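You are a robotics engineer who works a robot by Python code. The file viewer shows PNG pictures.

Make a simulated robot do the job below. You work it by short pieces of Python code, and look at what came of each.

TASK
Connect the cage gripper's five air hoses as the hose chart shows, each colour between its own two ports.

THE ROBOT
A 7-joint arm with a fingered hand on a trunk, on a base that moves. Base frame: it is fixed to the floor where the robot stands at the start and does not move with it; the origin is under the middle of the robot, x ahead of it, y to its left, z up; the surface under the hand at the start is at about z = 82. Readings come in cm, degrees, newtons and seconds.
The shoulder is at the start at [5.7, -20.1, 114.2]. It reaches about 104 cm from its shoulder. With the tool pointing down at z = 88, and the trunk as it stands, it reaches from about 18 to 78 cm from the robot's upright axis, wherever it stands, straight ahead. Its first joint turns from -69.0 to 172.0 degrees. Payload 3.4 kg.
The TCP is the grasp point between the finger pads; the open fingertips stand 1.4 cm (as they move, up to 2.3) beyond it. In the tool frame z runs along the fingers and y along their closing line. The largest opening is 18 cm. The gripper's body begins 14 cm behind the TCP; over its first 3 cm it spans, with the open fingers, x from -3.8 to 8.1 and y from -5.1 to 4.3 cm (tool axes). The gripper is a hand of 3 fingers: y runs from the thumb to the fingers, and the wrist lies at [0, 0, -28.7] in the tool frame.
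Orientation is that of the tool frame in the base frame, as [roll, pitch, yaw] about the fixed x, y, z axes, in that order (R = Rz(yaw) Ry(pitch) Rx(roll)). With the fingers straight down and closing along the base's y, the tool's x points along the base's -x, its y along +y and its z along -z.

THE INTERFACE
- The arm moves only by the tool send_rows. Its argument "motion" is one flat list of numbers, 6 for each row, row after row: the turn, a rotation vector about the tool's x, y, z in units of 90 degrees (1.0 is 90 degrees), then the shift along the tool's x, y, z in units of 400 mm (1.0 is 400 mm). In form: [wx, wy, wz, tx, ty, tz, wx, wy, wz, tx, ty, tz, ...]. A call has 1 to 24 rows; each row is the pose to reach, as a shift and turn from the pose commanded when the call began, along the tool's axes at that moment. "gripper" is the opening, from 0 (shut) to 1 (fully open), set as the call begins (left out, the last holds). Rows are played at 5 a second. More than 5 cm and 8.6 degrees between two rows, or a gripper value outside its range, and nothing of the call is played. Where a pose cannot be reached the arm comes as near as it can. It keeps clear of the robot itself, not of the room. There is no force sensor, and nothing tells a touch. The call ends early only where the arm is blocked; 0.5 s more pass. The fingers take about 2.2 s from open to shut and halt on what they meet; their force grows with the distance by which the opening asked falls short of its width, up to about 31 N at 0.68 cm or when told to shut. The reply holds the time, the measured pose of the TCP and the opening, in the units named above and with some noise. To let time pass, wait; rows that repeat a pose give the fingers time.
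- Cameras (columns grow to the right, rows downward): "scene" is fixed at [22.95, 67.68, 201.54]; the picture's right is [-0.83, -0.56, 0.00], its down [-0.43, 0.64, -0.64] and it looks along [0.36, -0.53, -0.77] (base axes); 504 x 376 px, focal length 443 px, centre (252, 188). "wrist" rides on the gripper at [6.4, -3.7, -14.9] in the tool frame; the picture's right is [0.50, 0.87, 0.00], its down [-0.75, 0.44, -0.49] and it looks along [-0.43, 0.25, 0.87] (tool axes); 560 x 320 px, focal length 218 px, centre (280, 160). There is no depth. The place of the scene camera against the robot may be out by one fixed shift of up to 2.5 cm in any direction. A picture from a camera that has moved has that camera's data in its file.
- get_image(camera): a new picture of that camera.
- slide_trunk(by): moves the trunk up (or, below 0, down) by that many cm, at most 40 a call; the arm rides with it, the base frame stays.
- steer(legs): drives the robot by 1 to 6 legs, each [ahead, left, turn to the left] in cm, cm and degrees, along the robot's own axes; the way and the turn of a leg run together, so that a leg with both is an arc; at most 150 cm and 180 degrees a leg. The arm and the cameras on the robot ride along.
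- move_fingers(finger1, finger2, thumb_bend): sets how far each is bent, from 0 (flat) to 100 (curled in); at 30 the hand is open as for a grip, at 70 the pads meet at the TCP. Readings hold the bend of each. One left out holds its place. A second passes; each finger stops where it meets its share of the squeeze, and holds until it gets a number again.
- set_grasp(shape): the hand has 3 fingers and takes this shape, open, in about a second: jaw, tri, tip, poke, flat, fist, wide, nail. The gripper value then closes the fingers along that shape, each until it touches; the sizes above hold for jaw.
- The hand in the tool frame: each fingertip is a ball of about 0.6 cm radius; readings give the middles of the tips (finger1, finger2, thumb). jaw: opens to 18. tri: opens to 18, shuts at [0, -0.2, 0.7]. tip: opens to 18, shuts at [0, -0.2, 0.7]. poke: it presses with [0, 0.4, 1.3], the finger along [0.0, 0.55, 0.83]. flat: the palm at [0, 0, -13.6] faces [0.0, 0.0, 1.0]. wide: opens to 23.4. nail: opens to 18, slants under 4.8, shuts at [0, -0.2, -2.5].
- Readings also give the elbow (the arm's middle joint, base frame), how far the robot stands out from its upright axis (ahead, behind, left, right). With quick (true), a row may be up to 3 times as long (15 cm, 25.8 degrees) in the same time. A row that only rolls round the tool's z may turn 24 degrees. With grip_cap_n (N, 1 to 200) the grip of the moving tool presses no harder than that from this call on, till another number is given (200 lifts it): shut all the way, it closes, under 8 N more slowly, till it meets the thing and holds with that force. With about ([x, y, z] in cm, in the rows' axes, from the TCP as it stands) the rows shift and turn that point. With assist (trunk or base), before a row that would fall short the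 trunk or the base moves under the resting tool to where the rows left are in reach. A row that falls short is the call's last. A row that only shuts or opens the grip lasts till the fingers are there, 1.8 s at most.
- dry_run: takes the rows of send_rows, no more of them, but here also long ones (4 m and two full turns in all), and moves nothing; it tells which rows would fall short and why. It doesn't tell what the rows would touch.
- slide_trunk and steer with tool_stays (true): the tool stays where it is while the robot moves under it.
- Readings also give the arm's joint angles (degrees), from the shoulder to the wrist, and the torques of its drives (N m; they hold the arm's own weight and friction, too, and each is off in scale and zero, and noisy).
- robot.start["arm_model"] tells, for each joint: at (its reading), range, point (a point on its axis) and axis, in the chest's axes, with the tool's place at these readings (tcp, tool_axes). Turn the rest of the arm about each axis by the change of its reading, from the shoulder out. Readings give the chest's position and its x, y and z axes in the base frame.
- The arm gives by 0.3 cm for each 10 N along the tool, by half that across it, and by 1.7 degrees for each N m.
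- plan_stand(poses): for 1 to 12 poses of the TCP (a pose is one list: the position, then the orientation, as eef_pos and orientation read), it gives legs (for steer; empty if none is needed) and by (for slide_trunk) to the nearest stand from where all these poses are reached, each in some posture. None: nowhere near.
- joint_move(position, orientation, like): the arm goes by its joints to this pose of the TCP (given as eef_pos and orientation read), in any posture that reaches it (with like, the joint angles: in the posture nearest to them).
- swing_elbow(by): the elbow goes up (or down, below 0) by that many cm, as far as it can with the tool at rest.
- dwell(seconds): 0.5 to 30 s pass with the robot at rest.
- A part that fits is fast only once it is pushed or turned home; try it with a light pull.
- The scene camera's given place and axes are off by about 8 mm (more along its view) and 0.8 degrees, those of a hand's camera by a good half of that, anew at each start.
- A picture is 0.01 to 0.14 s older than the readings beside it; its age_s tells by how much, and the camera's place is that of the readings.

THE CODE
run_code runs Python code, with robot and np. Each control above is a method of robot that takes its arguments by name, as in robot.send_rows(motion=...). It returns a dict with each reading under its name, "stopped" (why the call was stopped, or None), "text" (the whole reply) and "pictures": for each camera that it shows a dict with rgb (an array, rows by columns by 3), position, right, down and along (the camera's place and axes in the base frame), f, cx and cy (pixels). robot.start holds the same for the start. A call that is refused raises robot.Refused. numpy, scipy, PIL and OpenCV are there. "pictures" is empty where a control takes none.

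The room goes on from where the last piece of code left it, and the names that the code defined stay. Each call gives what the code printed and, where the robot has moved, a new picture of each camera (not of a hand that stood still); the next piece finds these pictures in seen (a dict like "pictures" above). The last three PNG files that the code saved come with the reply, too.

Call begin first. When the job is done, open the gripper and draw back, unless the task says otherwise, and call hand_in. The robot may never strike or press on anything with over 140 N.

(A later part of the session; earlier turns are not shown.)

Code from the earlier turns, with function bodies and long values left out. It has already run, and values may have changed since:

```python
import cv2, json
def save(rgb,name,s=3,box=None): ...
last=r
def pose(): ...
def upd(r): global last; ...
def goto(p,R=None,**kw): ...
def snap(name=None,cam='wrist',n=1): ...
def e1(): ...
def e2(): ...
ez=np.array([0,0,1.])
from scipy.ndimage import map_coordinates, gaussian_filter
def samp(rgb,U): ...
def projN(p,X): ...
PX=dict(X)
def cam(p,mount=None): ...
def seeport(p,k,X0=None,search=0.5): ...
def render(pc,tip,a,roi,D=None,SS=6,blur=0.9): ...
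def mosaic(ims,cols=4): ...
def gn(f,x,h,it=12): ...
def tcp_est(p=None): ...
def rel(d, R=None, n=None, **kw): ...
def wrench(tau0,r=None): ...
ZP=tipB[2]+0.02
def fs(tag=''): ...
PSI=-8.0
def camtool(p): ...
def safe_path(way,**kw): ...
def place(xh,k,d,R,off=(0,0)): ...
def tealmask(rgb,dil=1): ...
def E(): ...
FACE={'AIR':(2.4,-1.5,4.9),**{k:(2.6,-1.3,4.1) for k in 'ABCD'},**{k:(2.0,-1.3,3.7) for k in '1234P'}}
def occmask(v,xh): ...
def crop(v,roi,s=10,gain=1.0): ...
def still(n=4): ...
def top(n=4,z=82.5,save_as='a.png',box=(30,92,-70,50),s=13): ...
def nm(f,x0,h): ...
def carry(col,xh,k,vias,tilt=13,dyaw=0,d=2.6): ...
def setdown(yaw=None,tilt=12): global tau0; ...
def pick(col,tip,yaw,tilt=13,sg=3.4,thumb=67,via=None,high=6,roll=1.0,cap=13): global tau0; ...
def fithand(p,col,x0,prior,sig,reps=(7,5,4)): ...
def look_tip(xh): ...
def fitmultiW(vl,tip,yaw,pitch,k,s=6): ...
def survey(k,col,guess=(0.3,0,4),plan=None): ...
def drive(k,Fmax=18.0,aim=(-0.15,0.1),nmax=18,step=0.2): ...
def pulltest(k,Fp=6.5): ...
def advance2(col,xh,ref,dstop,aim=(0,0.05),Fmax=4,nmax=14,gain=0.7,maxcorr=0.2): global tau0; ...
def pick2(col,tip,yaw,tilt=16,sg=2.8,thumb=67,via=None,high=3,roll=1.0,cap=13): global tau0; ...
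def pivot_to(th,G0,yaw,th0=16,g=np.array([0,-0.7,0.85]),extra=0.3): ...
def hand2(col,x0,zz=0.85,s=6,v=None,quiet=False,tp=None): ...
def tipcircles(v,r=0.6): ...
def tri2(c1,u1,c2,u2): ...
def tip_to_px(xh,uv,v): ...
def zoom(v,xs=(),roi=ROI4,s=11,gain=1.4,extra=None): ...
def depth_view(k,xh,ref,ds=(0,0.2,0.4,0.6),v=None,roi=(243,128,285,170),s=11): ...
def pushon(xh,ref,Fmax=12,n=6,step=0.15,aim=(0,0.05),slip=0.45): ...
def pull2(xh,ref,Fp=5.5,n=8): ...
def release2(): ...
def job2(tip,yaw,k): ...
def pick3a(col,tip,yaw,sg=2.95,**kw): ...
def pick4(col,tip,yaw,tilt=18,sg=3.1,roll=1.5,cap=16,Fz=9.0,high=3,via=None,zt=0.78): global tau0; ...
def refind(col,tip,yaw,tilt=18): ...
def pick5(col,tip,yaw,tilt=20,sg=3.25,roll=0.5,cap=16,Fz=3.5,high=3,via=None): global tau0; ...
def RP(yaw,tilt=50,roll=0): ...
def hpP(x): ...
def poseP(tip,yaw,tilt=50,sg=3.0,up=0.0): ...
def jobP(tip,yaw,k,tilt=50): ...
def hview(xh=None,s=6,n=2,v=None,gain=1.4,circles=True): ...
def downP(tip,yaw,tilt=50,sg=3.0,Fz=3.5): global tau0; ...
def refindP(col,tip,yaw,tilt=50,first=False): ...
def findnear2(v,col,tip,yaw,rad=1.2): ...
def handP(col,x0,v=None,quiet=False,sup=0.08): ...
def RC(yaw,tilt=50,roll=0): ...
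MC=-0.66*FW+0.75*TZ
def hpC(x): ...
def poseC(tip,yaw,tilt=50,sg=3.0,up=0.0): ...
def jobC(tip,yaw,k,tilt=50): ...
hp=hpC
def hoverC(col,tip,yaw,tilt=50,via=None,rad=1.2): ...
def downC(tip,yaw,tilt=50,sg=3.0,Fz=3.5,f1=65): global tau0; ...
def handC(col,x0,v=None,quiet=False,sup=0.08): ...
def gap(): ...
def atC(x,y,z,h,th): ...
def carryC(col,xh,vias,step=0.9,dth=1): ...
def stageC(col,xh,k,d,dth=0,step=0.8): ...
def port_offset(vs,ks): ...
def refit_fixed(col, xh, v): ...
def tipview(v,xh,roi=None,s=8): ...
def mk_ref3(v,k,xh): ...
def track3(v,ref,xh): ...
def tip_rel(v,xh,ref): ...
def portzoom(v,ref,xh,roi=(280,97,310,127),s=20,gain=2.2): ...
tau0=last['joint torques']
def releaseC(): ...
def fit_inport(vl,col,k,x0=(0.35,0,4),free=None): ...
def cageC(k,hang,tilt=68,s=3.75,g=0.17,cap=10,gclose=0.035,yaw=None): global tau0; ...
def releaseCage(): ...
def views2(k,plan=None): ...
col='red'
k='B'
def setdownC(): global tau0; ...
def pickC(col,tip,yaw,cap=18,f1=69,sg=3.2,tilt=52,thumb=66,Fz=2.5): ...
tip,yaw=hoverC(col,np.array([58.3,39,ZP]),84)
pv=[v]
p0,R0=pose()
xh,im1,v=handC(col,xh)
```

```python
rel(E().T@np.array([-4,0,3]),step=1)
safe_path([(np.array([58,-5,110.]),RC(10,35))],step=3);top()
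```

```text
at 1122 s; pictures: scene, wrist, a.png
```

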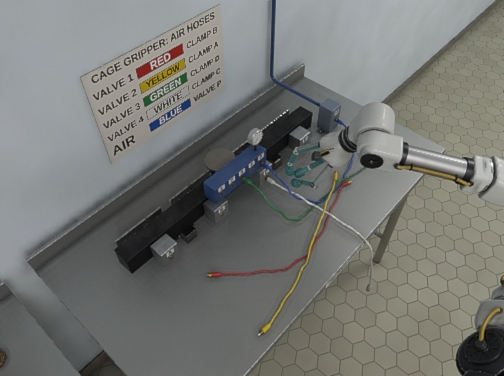

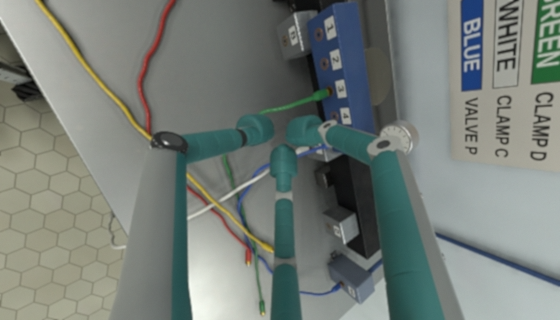

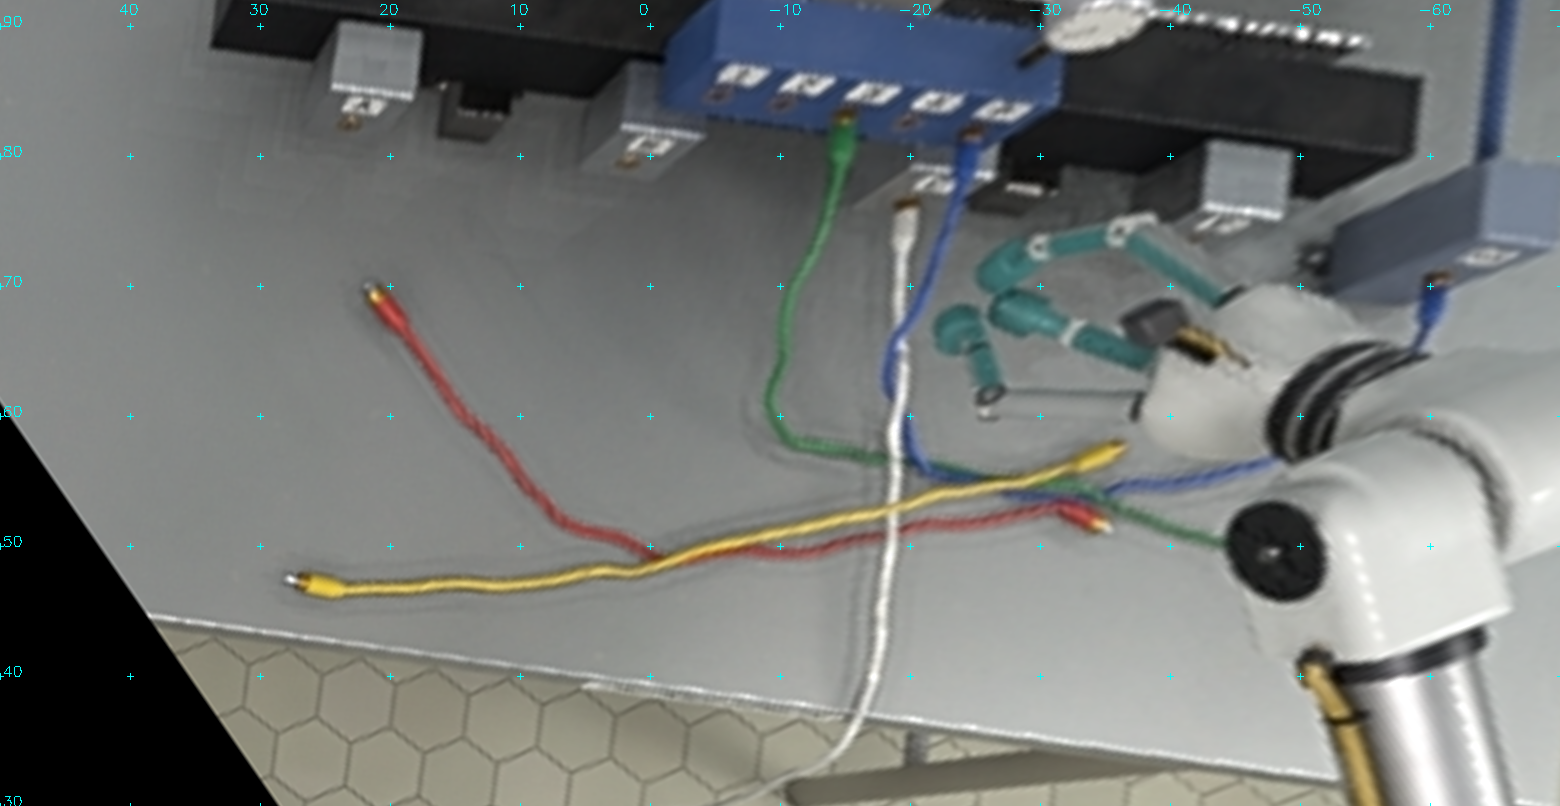

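```python
def pickC(col,tip,yaw,cap=22,f1=69,sg=3.15,tilt=52,thumb=66,f2=70,Fz=2.5):
    upd(robot.send_rows(motion=[0]*6,grip_cap_n=cap))
    downC(tip,yaw,tilt,sg,Fz=Fz,f1=f1)
    ims=[hview()]
    upd(robot.move_fingers(thumb_bend=thumb,finger2=f2));upd(robot.dwell(seconds=0.5));fs();ims.append(hview())
    rel([0,0,0.6],step=0.25);fs();ims.append(hview())
    rel([0,0,0.8],step=0.4);fs();xh,im,v=handC(col,[0,0,sg,8,tilt-3]);ims.append(im);print('gap %.2f'%gap(),still(3))
    save(mosaic(ims,4),'a.png',1.1)
    return xh
def held(col,xh,v):
    # colour contrast along the expected body against the picture's grey
    t,a=hp(xh);U=projN(camtool(v),np.array([t-a*s for s in (3.6,3.9,4.2)]));c=samp(v['rgb'],U).mean(0)
    return (c.max()-c.min())/c.mean()
tipg=np.array([70.3,21.8,ZP]);p,R=poseC(tipg,40,50,up=12)
tip,yaw=hoverC(col,tipg,40,via=[(p+[-4,0,3],R)])
xh=pickC(col,tip,yaw)
```

```text
plug [70.69 21.79 82.7  38.8   0.48] score 0.15 from guess [ 0.39 -0.01  0.  ]
tips z [83.95 82.64 82.53] F [-0.5  0.7  3.5] off (fwd,left) [0.01 0.1 ] [[0.74, 0.42, 0.72], [-1.48, 0.87, 0.68], [-0.08, -1.66, 0.77]]
 [68.04, 19.65, 83.62] [69.0, 69.0, 66.0] [[0.85, 0.56, 0.7], [-0.27, 0.91, 0.94], [0.02, -1.37, 0.53]] 0.48 F [0.13 0.13 0.49]
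 [68.24, 19.74, 84.24] [69.0, 67.0, 66.0] [[0.68, 0.4, 0.68], [-1.58, -0.25, 0.57], [0.06, -1.87, 0.85]] 0.95 F [ 3.29  0.66 -2.4 ]
 [68.09, 19.69, 85.14] [69.0, 67.0, 66.0] [[0.68, 0.4, 0.68], [-1.59, -0.31, 0.56], [0.06, -1.87, 0.85]] 0.95 F [ 3.14  1.31 -2.8 ]
hand [  0.33  -0.31   2.71   0.34  -0.02 180.61] (mid 0.56 -0.38) res 0.145 | world tip [69.45 21.32 85.99] yaw 39.9 pitch 52.1
gap 2.29 [0.006, 0.005]
at 1144 s; pictures: scene, wrist, b.png, a.png
```

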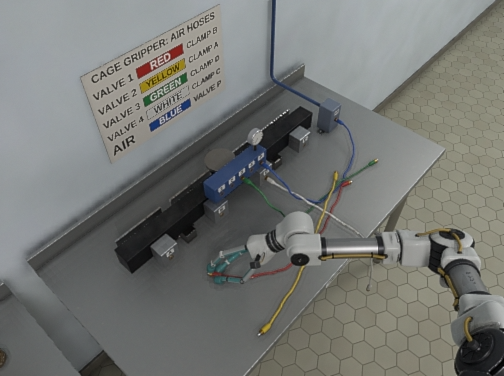

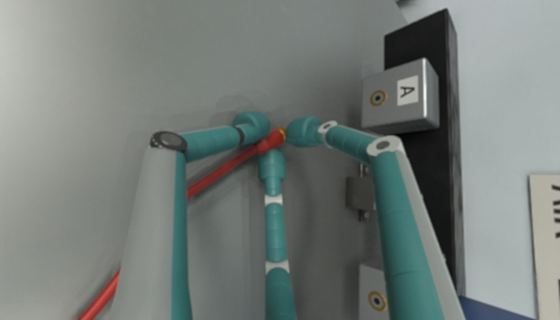

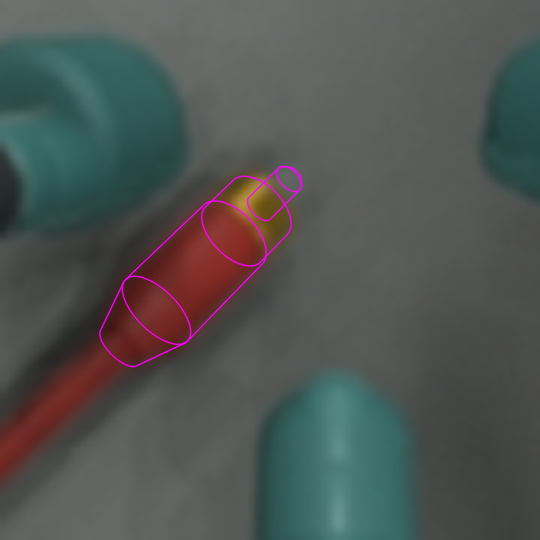

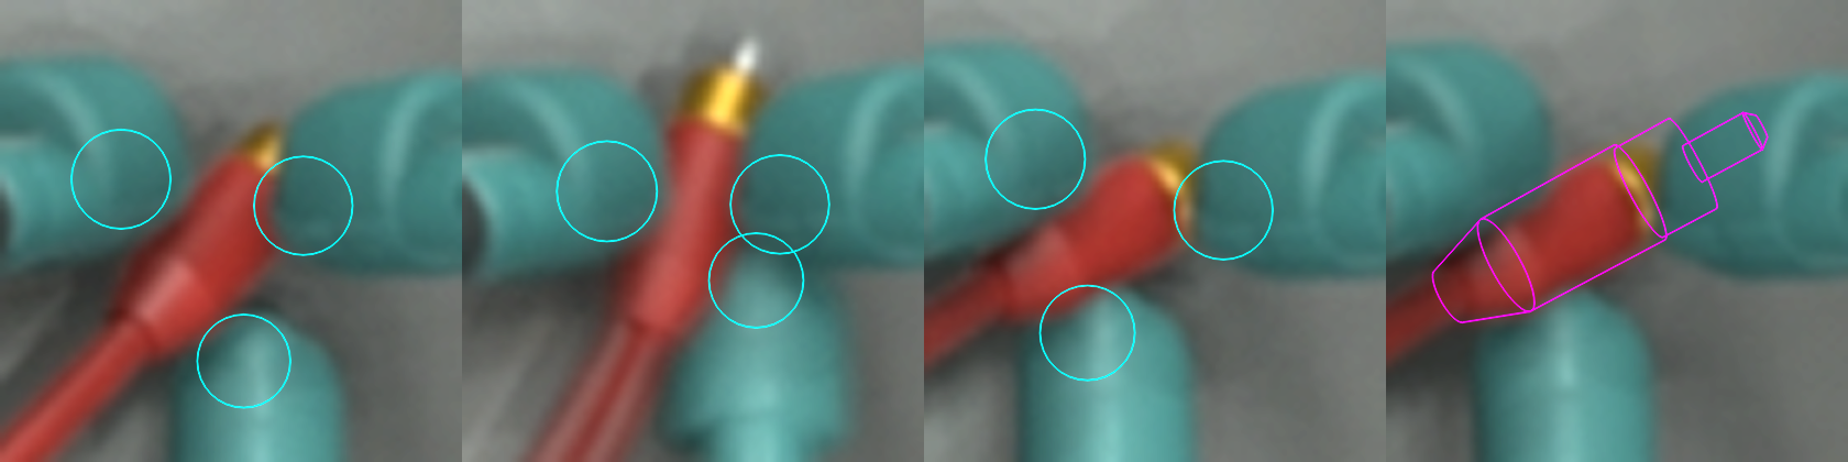

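```python
setdownC()
tip,yaw=hoverC(col,np.array([70.8,21.5,ZP]),35)
xh=pickC(col,tip,yaw,cap=18,thumb=67,f2=69,sg=3.2,Fz=3.0)
```

```text
plug [70.37 21.97 82.69 34.61  1.2 ] score 0.28 from guess [-0.43  0.47 -0.01]
tips z [84.04 82.71 82.69] F [ 0.  -0.5  4. ] off (fwd,left) [-0.09 -0.09] [[0.83, 0.37, 0.84], [-1.51, 0.88, 0.73], [-0.04, -1.73, 0.72]]
 [67.65, 20.02, 83.85] [69.0, 69.0, 67.0] [[0.83, 0.37, 0.84], [-0.72, 0.51, 0.77], [-0.03, -1.62, 0.78]] 0.65 F [-1.77  0.74  4.47]
 [67.75, 19.92, 84.34] [69.0, 65.0, 67.0] [[0.83, 0.37, 0.84], [-1.31, 0.91, 0.91], [0.03, -0.84, 0.66]] 0.12 F [ 2.01  0.32 -1.32]
 [67.73, 19.98, 85.1] [69.0, 66.0, 68.0] [[0.83, 0.37, 0.84], [-1.38, 0.55, 1.01], [0.0, -1.06, 0.7]] 0.2 F [ 2.26  0.76 -2.61]
hand [-0.19 -0.07  3.4  -4.23 60.74 -5.62] (mid -0.12 -0.12) res 0.148 | world tip [70.83 21.63 83.49] yaw 30.3 pitch -8.7
gap 2.14 [0.005, 0.005]
at 1165 s; pictures: scene, wrist, b.png, a.png
```

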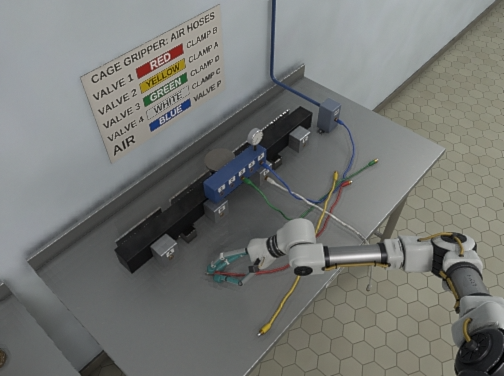

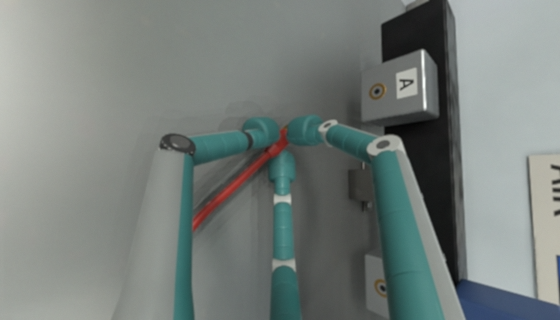

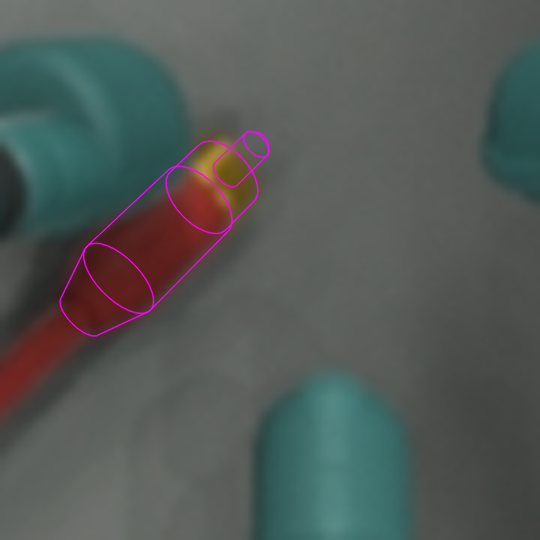

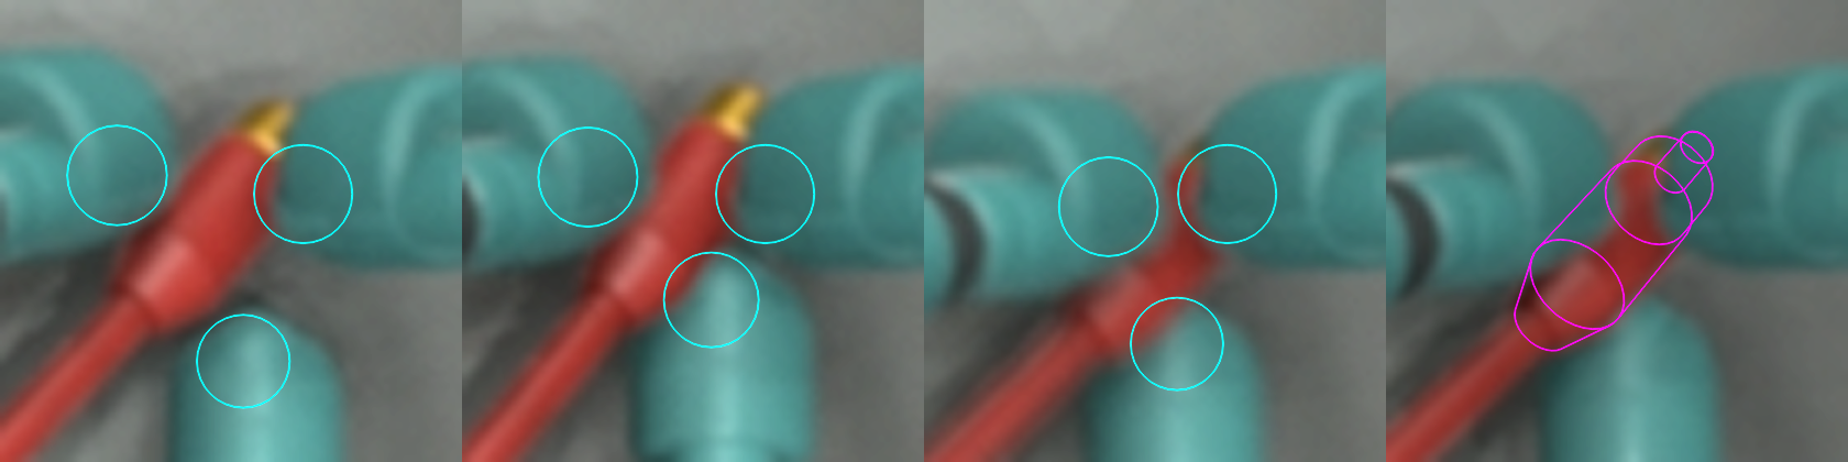

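```python
upd(robot.move_fingers(finger1=66));upd(robot.dwell(seconds=0.5));fs();print(gap());ims=[hview()]
rel([0,0,0.7],step=0.4);fs();xh,im,v=handC(col,xh);ims.append(im)
save(mosaic(ims,4),'a.png',1.3)
```

```text
[67.73, 19.98, 85.09] [66.0, 67.0, 67.0] [[1.3, 0.75, 0.84], [-0.91, 0.96, 0.89], [-0.01, -0.98, 0.64]] 0.69 F [ 0.16  0.42 -0.92]
2.1531604677775413
 [67.72, 19.89, 85.85] [66.0, 67.0, 67.0] [[1.3, 0.75, 0.84], [-0.91, 0.96, 0.89], [-0.01, -0.98, 0.64]] 0.69 F [ 1.35  0.98 -1.9 ]
hand [-0.23  0.17  3.44  7.36 54.24 -6.04] (mid -0.22 0.22) res 0.137 | world tip [70.46 22.19 84.84] yaw 42.0 pitch -2.3
at 1168 s; pictures: scene, wrist, a.png
```

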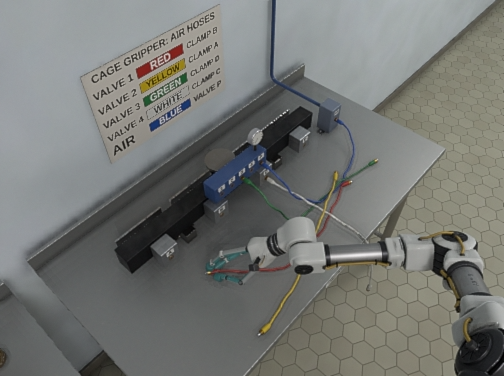

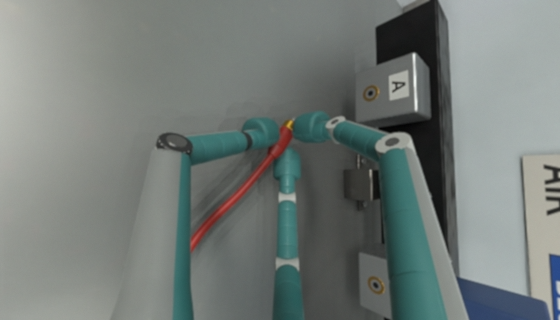

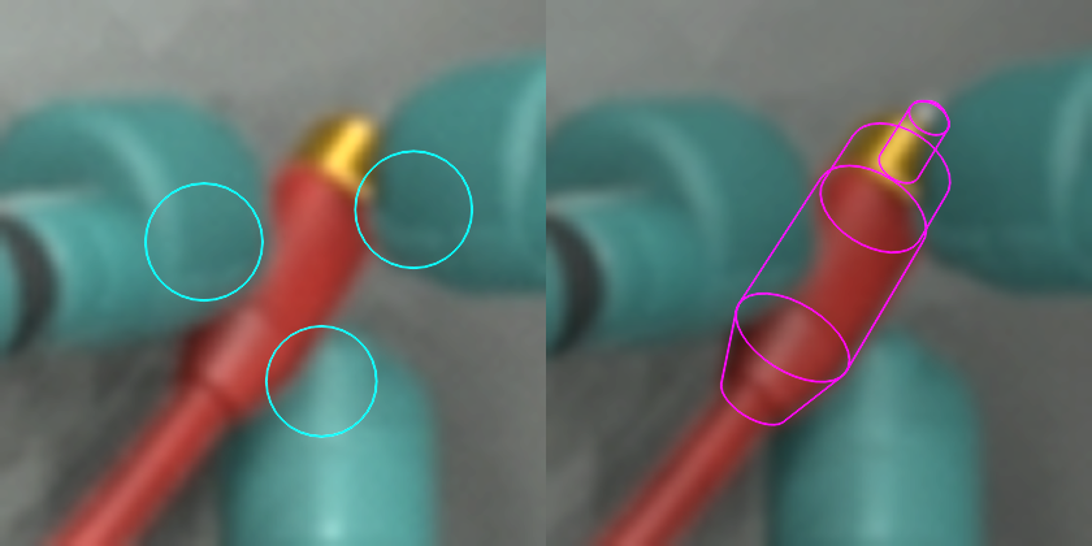

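```python
def chk(col,xh,v):
    h=held(col,xh,v)
    if col!='white' and h<0.35: save(hview(v=v),'a.png',1);raise RuntimeError('plug lost (%.2f)'%h)
xh=carryC(col,xh,[(69,15,87.5,28),(69.5,9,88,8)],dth=-1);chk(col,xh,snap())
xh,im1,v=stageC(col,xh,k,5.0,dth=-1);chk(col,xh,v)
PXold=PX['B'].copy()
s=seeport(v,k,search=0.6);print(s['off'],s['cost'],port_offset([v],['1','2','B']))
save(mosaic([im1,crop(v,(250,60,350,160),5,1.5)],2),'b.png',1.2)
```

```text
[68.69, 14.86, 88.44] [[1.3, 0.75, 0.84], [-0.91, 0.96, 0.89], [-0.01, -0.98, 0.64]] gap 2.15
hand [ -0.26   0.13   3.47   7.8   51.81 -10.01] (mid -0.22 0.20) res 0.142 | world tip [71.88 16.45 87.64] yaw 28.2 pitch 1.7
[69.5, 9.11, 88.93] [[1.3, 0.75, 0.84], [-0.91, 0.96, 0.89], [-0.01, -0.98, 0.64]] gap 2.15
hand [ -0.26   0.11   3.48   6.2   51.73 -11.46] (mid -0.22 0.19) res 0.133 | world tip [73.01  9.34 87.97] yaw 6.1 pitch -1.2
[68.65, 5.6, 88.49] [[1.3, 0.75, 0.84], [-1.03, 0.82, 0.83], [-0.01, -0.98, 0.64]] gap 2.08
hand [ -0.18   0.04   3.44   1.81  47.41 -10.89] (mid -0.19 0.14) res 0.139 | world tip [72.11  4.81 87.68] yaw -12.4 pitch 3.3
[0.07 0.23] 0.07074111448272381 (array([ 0.09, -0.03,  0.13]), np.float64(0.21913992832504464), ['1', '2', 'B'])
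at 1174 s; pictures: scene, wrist, a.png, b.png
```

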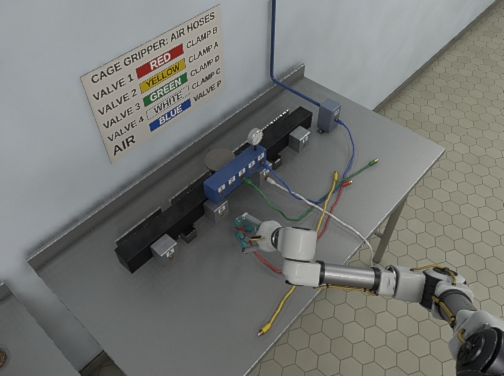

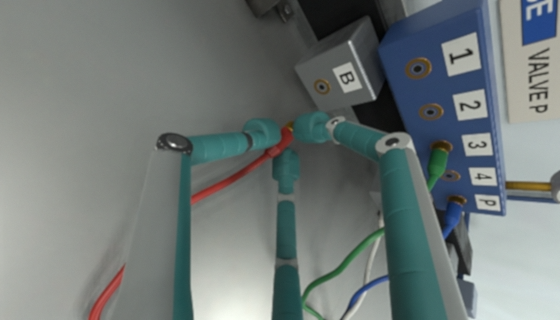

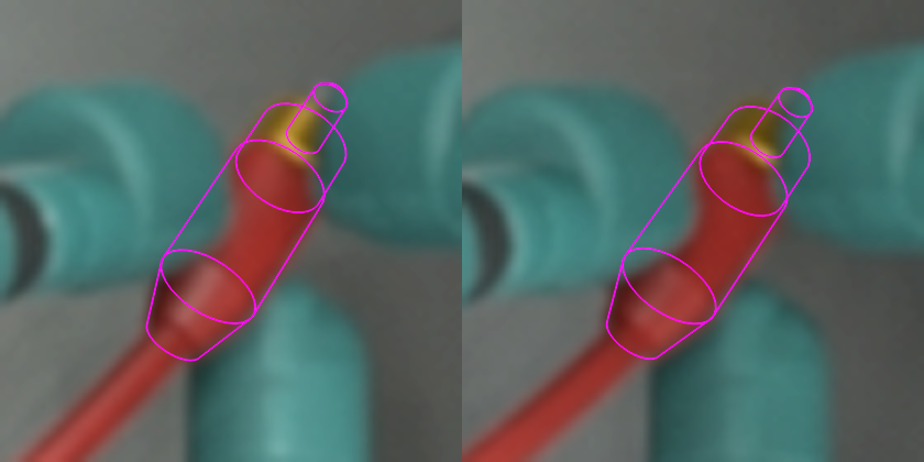

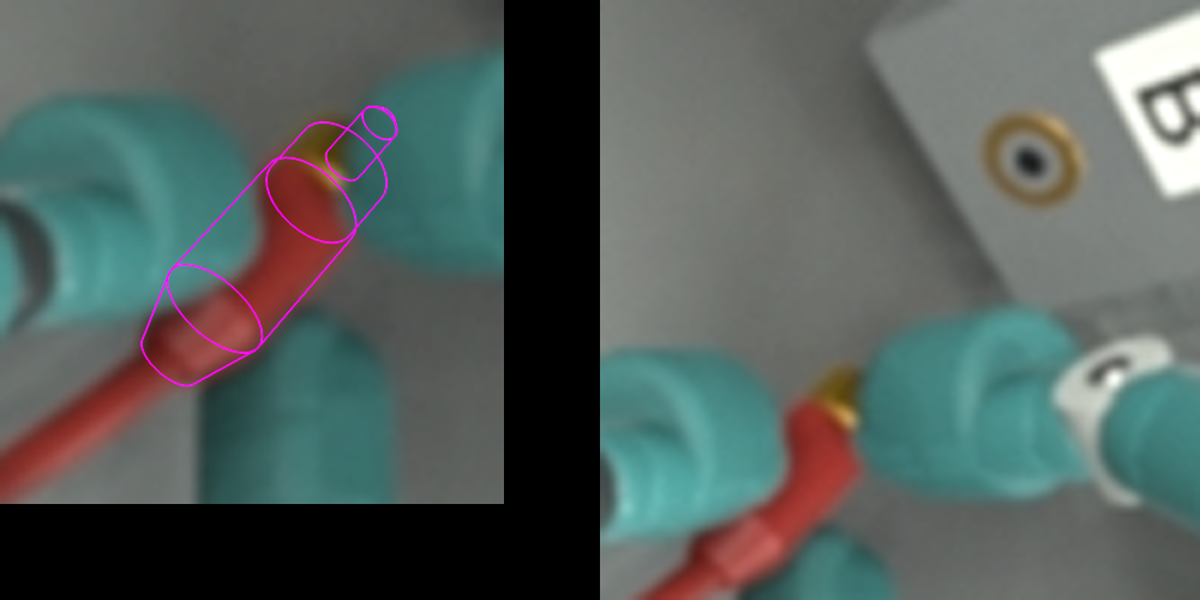

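```python
rel([0,0,-3.8],step=0.7)
upd(robot.move_fingers(finger1=64));fs();print(gap());xh,im,v=handC(col,xh);ims=[im];chk(col,xh,v)
xh,im,v=stageC(col,xh,k,3.0,dth=0);chk(col,xh,v);ims+=[im,crop(v,(250,70,340,160),6,1.5)]
save(mosaic(ims,3),'a.png',1.1)
```

```text
[68.82, 5.77, 84.65] [64.0, 71.0, 67.0] [[1.7, 0.97, 0.75], [-0.3, -0.01, 0.5], [0.0, -1.27, 0.72]] 1.34 F [ 4.61 -2.77 -2.5 ]
1.3137731919931994
hand [ 0.48  0.25  3.42  0.51 48.32  0.06] (mid 0.48 0.25) res 0.010 | world tip [72.37  5.43 84.  ] yaw -13.6 pitch 2.2
[70.49, 4.67, 88.09] [[1.7, 0.97, 0.75], [-0.3, -0.01, 0.5], [0.0, -1.27, 0.72]] gap 1.31
hand [ 0.48  0.25  3.37  2.47 50.12 -0.09] (mid 0.48 0.25) res 0.013 | world tip [74.    4.81 87.26] yaw -6.0 pitch -1.8
at 1180 s; pictures: scene, wrist, a.png
```

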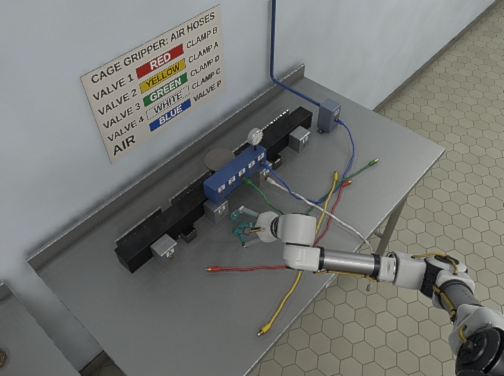

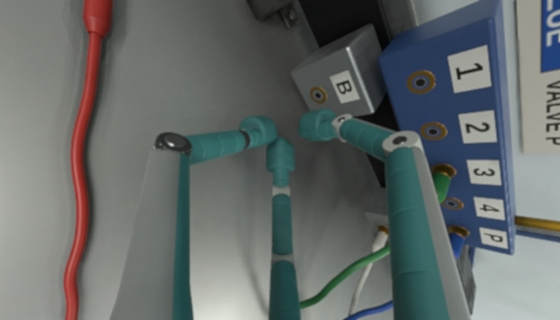

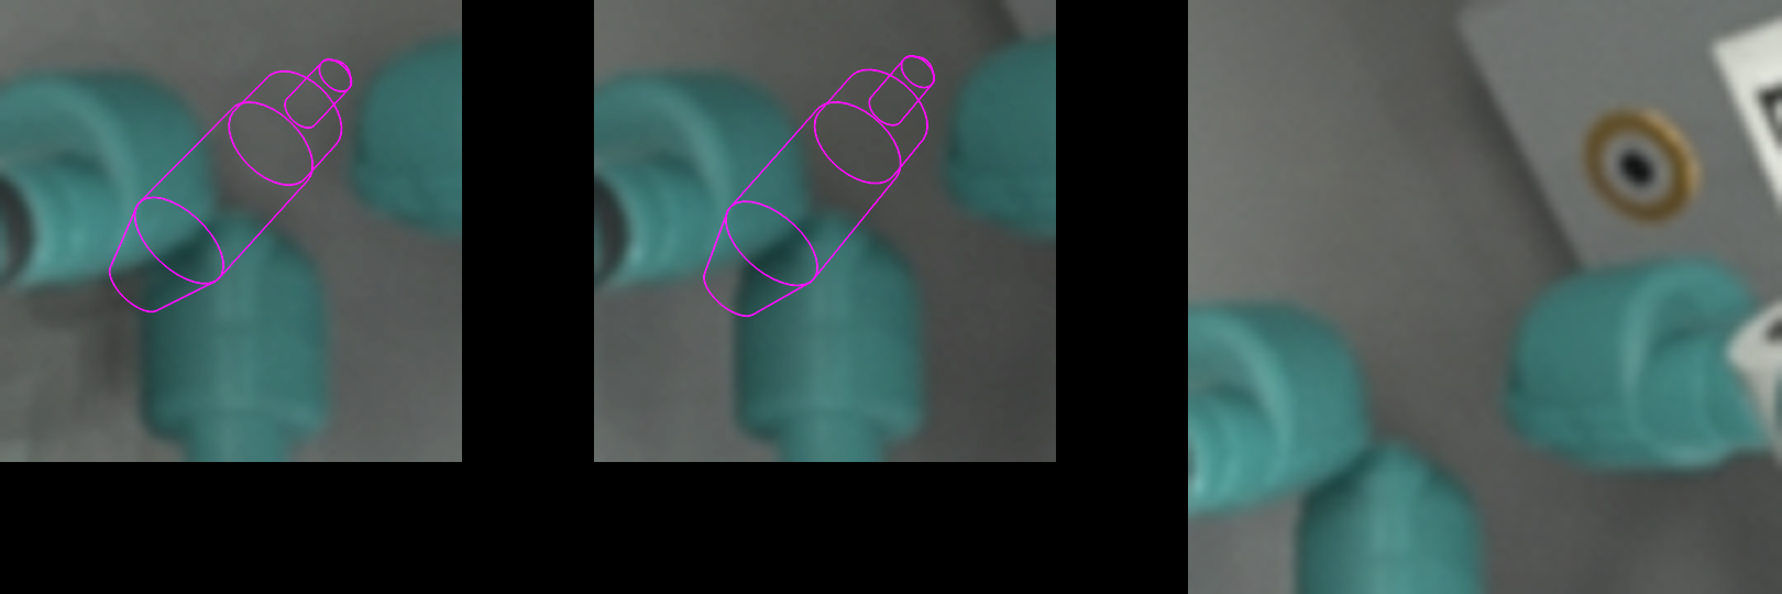

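```python
def held(col,xh,v):
    t,a=hp(xh);U=projN(camtool(v),np.array([t-a*s for s in (2.0,2.5,3.0,3.5,4.0)]));c=samp(v['rgb'],U);c=c/(c.sum(1,keepdims=True)+1)
    r,g,b=c.T
    return {'red':r-g,'green':g-b,'yellow':(r+g)/2-b,'blue':b-g,'white':c.sum(1)}[col].max()/0.3
rel(E().T@np.array([-4,0,3]),step=1)
upd(robot.move_fingers(finger1=60,finger2=61,thumb_bend=60))
safe_path([(np.array([58,-5,110.]),RC(10,35))],step=3);top()
```

```text
at 1185 s; pictures: scene, wrist, a.png
```

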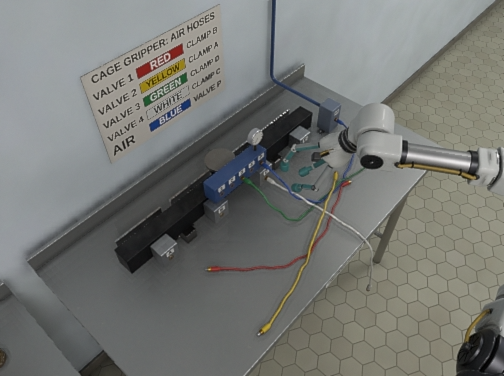

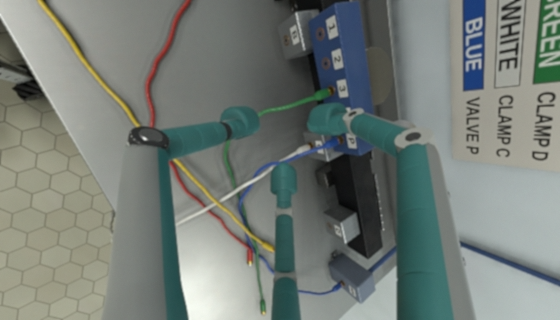

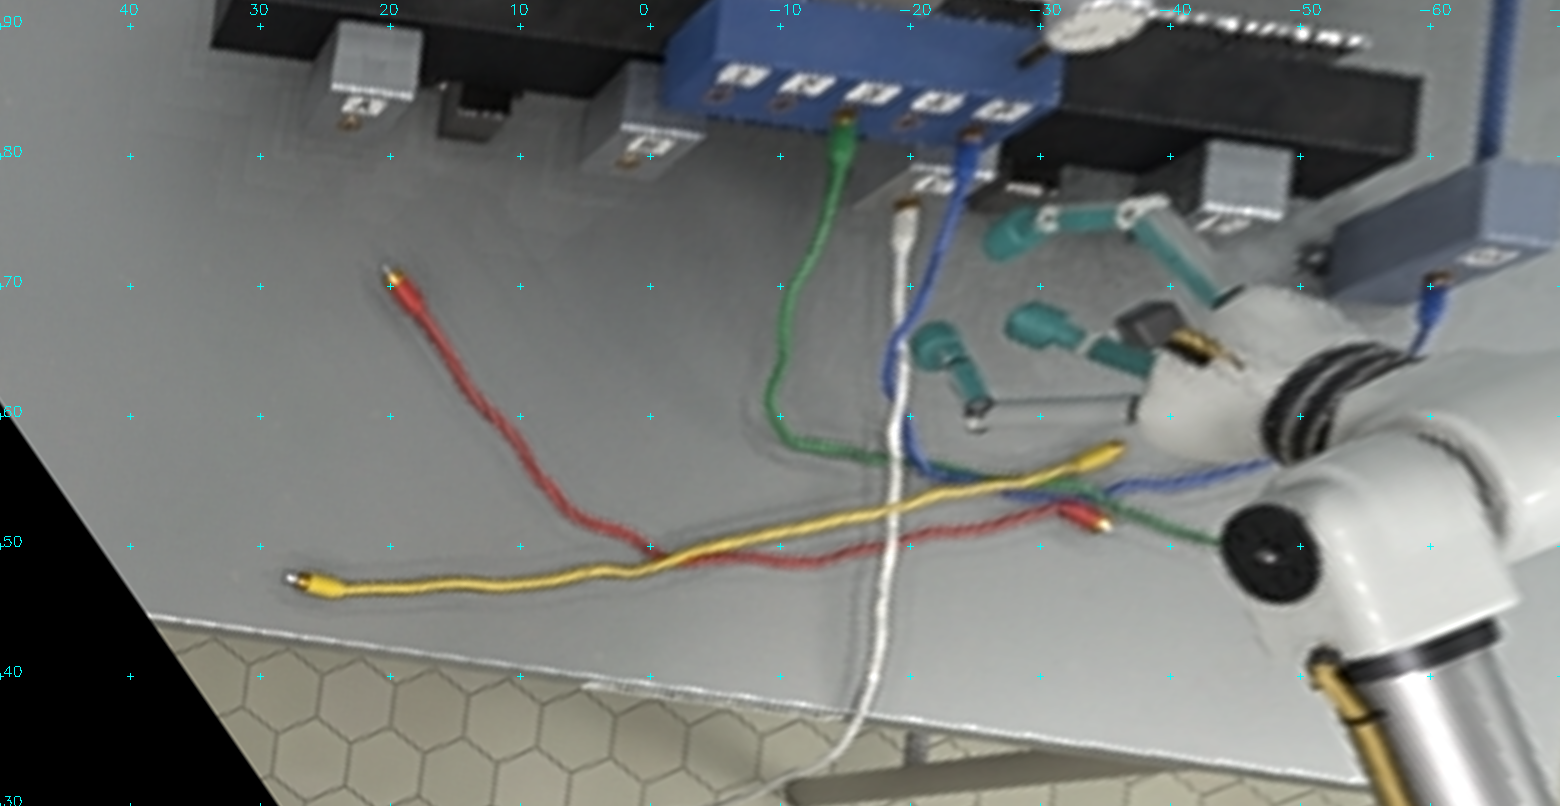

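```python
tipg=np.array([71.9,20.5,ZP]);p,R=poseC(tipg,36,50,up=12)
tip,yaw=hoverC(col,tipg,36,via=[(p+[-4,0,3],R)])
xh=pickC(col,tip,yaw,cap=18,thumb=67,f2=69,sg=3.05,Fz=3.0,f1=65,tilt=52)
```

```text
plug [71.99 20.36 82.7  36.36  0.97] score 0.15 from guess [ 0.09 -0.14  0.  ]
tips z [84.81 82.73 82.77] F [0.2 0.4 3.6] off (fwd,left) [-0.02  0.04] [[1.58, 0.87, 0.73], [-1.47, 0.92, 0.74], [-0.01, -1.72, 0.61]]
 [69.33, 18.4, 83.84] [65.0, 67.0, 67.0] [[1.58, 0.87, 0.73], [-1.14, 0.43, 0.81], [-0.01, -1.43, 0.83]] 1.35 F [-3.07  0.45  3.57]
 [69.39, 18.37, 84.33] [65.0, 67.0, 67.0] [[1.58, 0.87, 0.73], [-1.31, 0.42, 0.76], [-0.01, -1.43, 0.83]] 1.31 F [ 3.6   1.12 -2.46]
 [69.45, 18.29, 85.06] [65.0, 67.0, 67.0] [[1.58, 0.87, 0.73], [-1.31, 0.42, 0.76], [-0.01, -1.43, 0.83]] 1.31 F [ 1.85  0.76 -2.48]
hand [-0.02 -0.12  3.24 -5.9  53.01 -3.52] (mid 0.11 -0.15) res 0.131 | world tip [72.28 20.12 83.81] yaw 30.4 pitch -1.0
gap 2.26 [0.005, 0.006]
at 1208 s; pictures: scene, wrist, b.png, a.png
```

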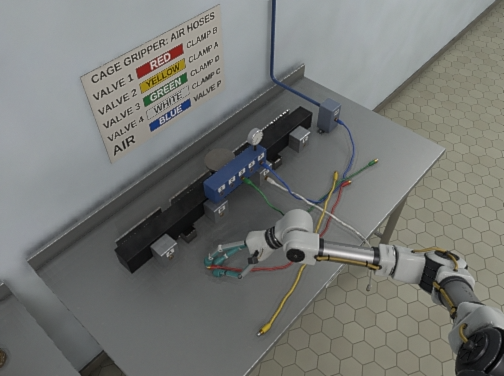

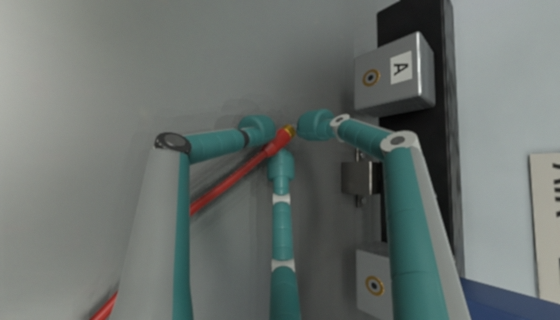

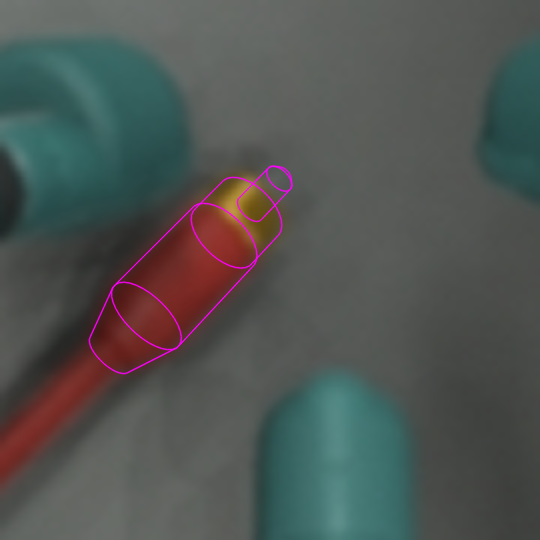

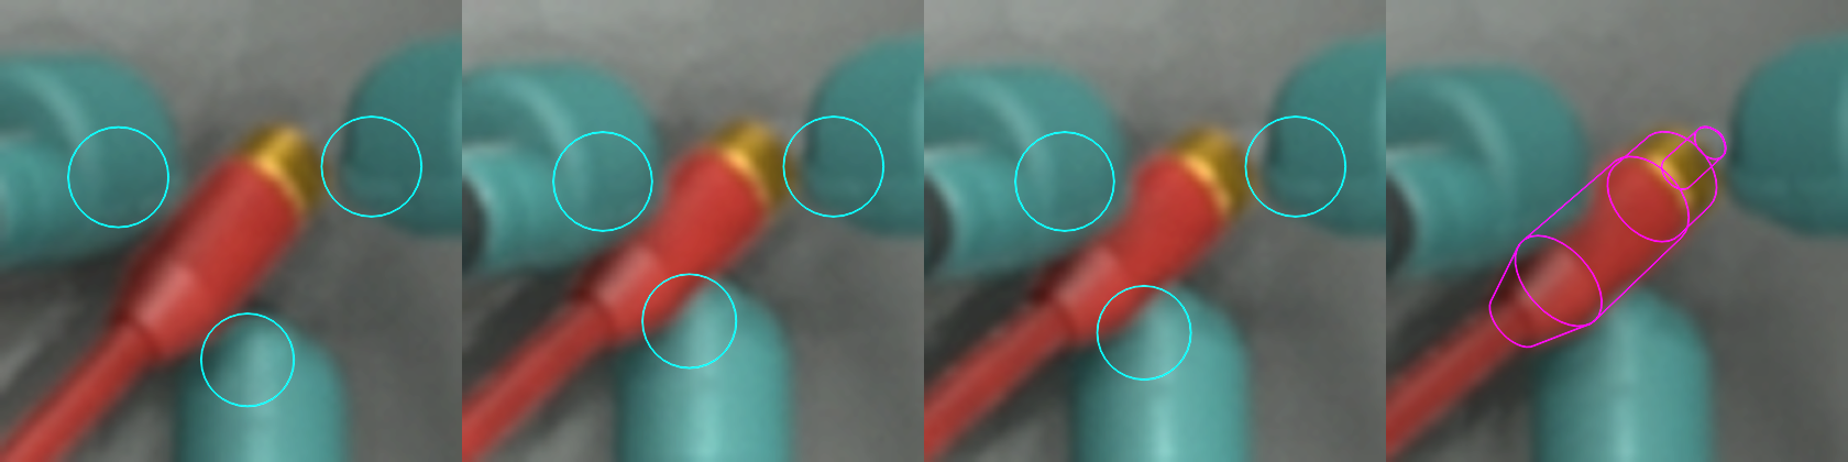

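```python
xh=carryC(col,xh,[(72.5,17,86.5,25),(72.5,11,87.6,6)],dth=-1,step=0.7);v=snap();print(held(col,xh,v));chk(col,xh,v)
xh,im1,v=stageC(col,xh,k,2.3,dth=-1,step=0.6);chk(col,xh,v)
s=seeport(v,k,search=0.6);print(s['off'],s['cost'],port_offset([v],['1','2','B']))
save(mosaic([im1,crop(v,(260,80,340,160),6,1.6)],2),'b.png',1.2)
```

```text
[72.27, 17.16, 87.56] [[1.58, 0.87, 0.73], [-1.31, 0.42, 0.76], [-0.01, -1.43, 0.83]] gap 2.26
hand [-0.05 -0.2   3.31 -5.74 51.57 -3.83] (mid 0.11 -0.16) res 0.131 | world tip [75.37 18.63 86.19] yaw 24.7 pitch 0.3
[72.17, 10.65, 88.49] [[1.58, 0.87, 0.73], [-1.31, 0.42, 0.76], [-0.01, -1.43, 0.83]] gap 2.26
hand [-0.02 -0.16  3.23 -7.49 50.45 -5.41] (mid 0.11 -0.16) res 0.126 | world tip [75.57 10.97 87.34] yaw 3.9 pitch 0.4
1.5127288675048955
[71.75, 5.2, 88.63] [[1.58, 0.87, 0.73], [-1.31, 0.42, 0.76], [-0.01, -1.43, 0.83]] gap 2.26
hand [-0.02 -0.15  3.22 -9.92 51.79 -6.83] (mid 0.11 -0.16) res 0.128 | world tip [75.01  4.73 87.28] yaw -10.3 pitch -2.2
[-0.35  0.97] 0.67030559002077 (array([0.04, 0.04, 0.05]), np.float64(0.0002980006048645123), ['1'])
at 1214 s; pictures: scene, wrist, a.png, b.png
```

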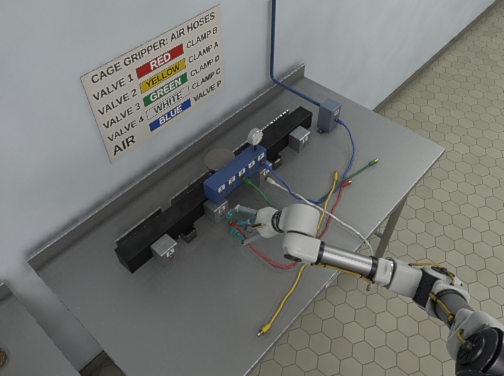

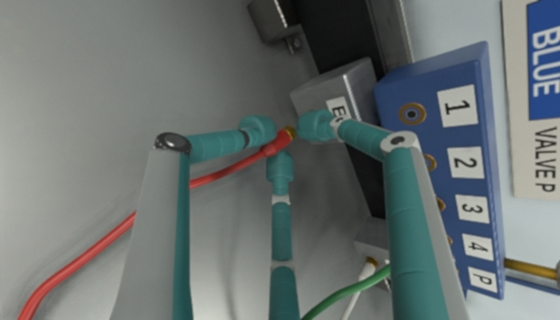

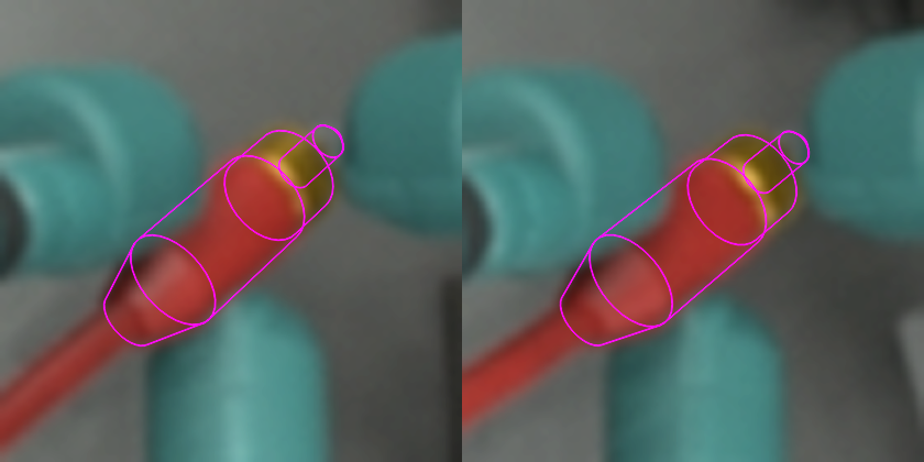

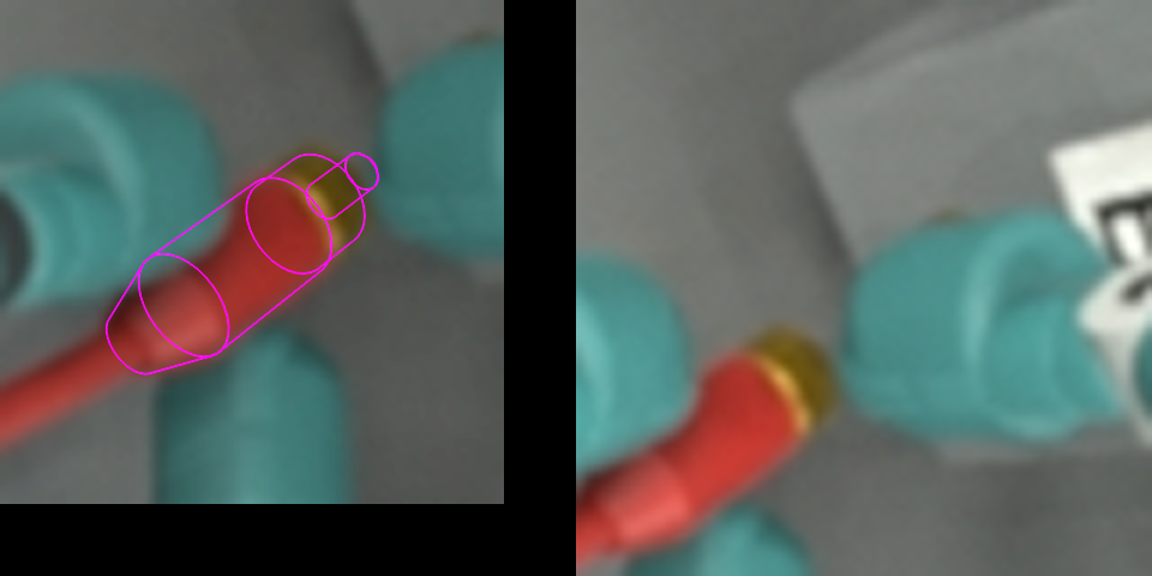

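```python
PX['B']=PXold+np.array([0.07,0.02,-0.04])
def mk_ref4(v,k,xh,valve=True):
    ks=[k]+(['1','2','3','4'] if valve else [])
    T,sd,o=port_offset([v],ks);print('port offset',E()@T,'px %.2f'%sd,o);assert k in o
    pc=cam(v);s=seeport(v,k,PX[k]+T,search=0.2);X0=s['X']
    hw,lo,hi=FACE[k];A,B=np.meshgrid(np.arange(-hw-0.5,hw+0.5,.08),np.arange(lo-0.7,hi+0.3,.08))
    P=X0+A.ravel()[:,None]*e2()+B.ravel()[:,None]*ez
    if valve:
        A,B=np.meshgrid(np.arange(-6.2,2,.12),np.arange(-1.2,3.7,.12));P=np.vstack([P,PX['1']+T+A.ravel()[:,None]*e2()+B.ravel()[:,None]*ez])
    U=projN(pc,P);ok=(map_coordinates(occmask(v,xh),[U[:,1]-.5,U[:,0]-.5],order=1)<0.01)&(U[:,1]>3)&(U[:,1]<317)&(U[:,0]<556)
    return dict(k=k,P=P[ok]-X0,c=samp(v['rgb'],U[ok]),T=X0-PX[k],T0=X0-PX[k],w=0.5 if valve else 3)
def occmask(v,xh):
    M=tealmask(v['rgb'],dil=3)
    ct=camtool(v);A=render(ct,*hp(xh),(200,90,360,220)).sum(-1)>0.3
    M[90:220,200:360]|=cv2.dilate(A.astype(np.uint8),np.ones((5,5),np.uint8))>0
    M[128:,:192]=True;M[185:,268:302]=True
    G=np.zeros(M.shape,np.uint8);cv2.fillPoly(G,[np.array([[364,132],[420,128],[475,320],[378,320]]),np.array([[314,112],[352,108],[352,145],[314,145]])],1)
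    return (M|(G>0)).astype(np.float32)
def track3(v,ref,xh):
    pc=cam(v);X0=PX[ref['k']];M=occmask(v,xh)
    P=X0+(ref['P'] if 'P' in ref else ref['A'][:,None]*e2()+ref['B'][:,None]*ez)
    T=ref['T'].copy();w=ref.get('w',0.5)
    for rep in range(2):
        U=projN(pc,P+T);ok=(map_coordinates(M,[U[:,1]-.5,U[:,0]-.5],order=1)<0.01)&(U[:,1]>3)&(U[:,1]<317)&(U[:,0]<556)
        def f(T):
            c=samp(v['rgb'],projN(pc,P[ok]+T));r=ref['c'][ok]
            c=c-c.mean(0);r=r-r.mean(0);return np.r_[(c/c.std()-r/r.std()).ravel(),(T-ref['T0'])*w*10]
        if rep==0:
            T=min(((f(t).std(),i,t) for i,t in enumerate([T+a*e2()+b*e1() for a in (-.2,0,.2) for b in (-.2,-.1,0,.1,.2)])))[2]
        T,r=gn(f,T,[.03,.03,.03])
    ref['T']=T
    return X0+T,r.std()
R=RC(PSI-xh[3],xh[4]-1);p,R=place(xh,k,2.3,R,off=(-1.6,0));goto(p,R,step=0.5,astep=2)
v=snap(n=4);chk(col,xh,v);ref=mk_ref4(v,k,xh);im0=crop(v,(260,70,350,160),6,1.6)
p,R=place(xh,k,1.6,R);goto(p,R,step=0.5,astep=2)
xh,im1,v=handC(col,xh);chk(col,xh,v);print(tip_rel(v,xh,ref),last['fingertips'])
save(mosaic([im0,im1],2),'b.png',1.2)
```

```text
port offset [ 0.12 -0.1   0.1 ] px 0.03 ['B', '1']
hand [ -0.02  -0.19   3.14 -11.39  45.73  -6.44] (mid 0.15 -0.24) res 0.133 | world tip [75.6   4.76 87.66] yaw -9.5 pitch 4.8
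(array([-2.  ,  0.41,  0.15]), array([ 1.  , -0.03,  0.08]), np.float64(0.16955894669907562)) [[1.58, 0.87, 0.73], [-1.42, 0.25, 0.79], [-0.01, -1.43, 0.83]]
at 1217 s; pictures: scene, wrist, b.png
```

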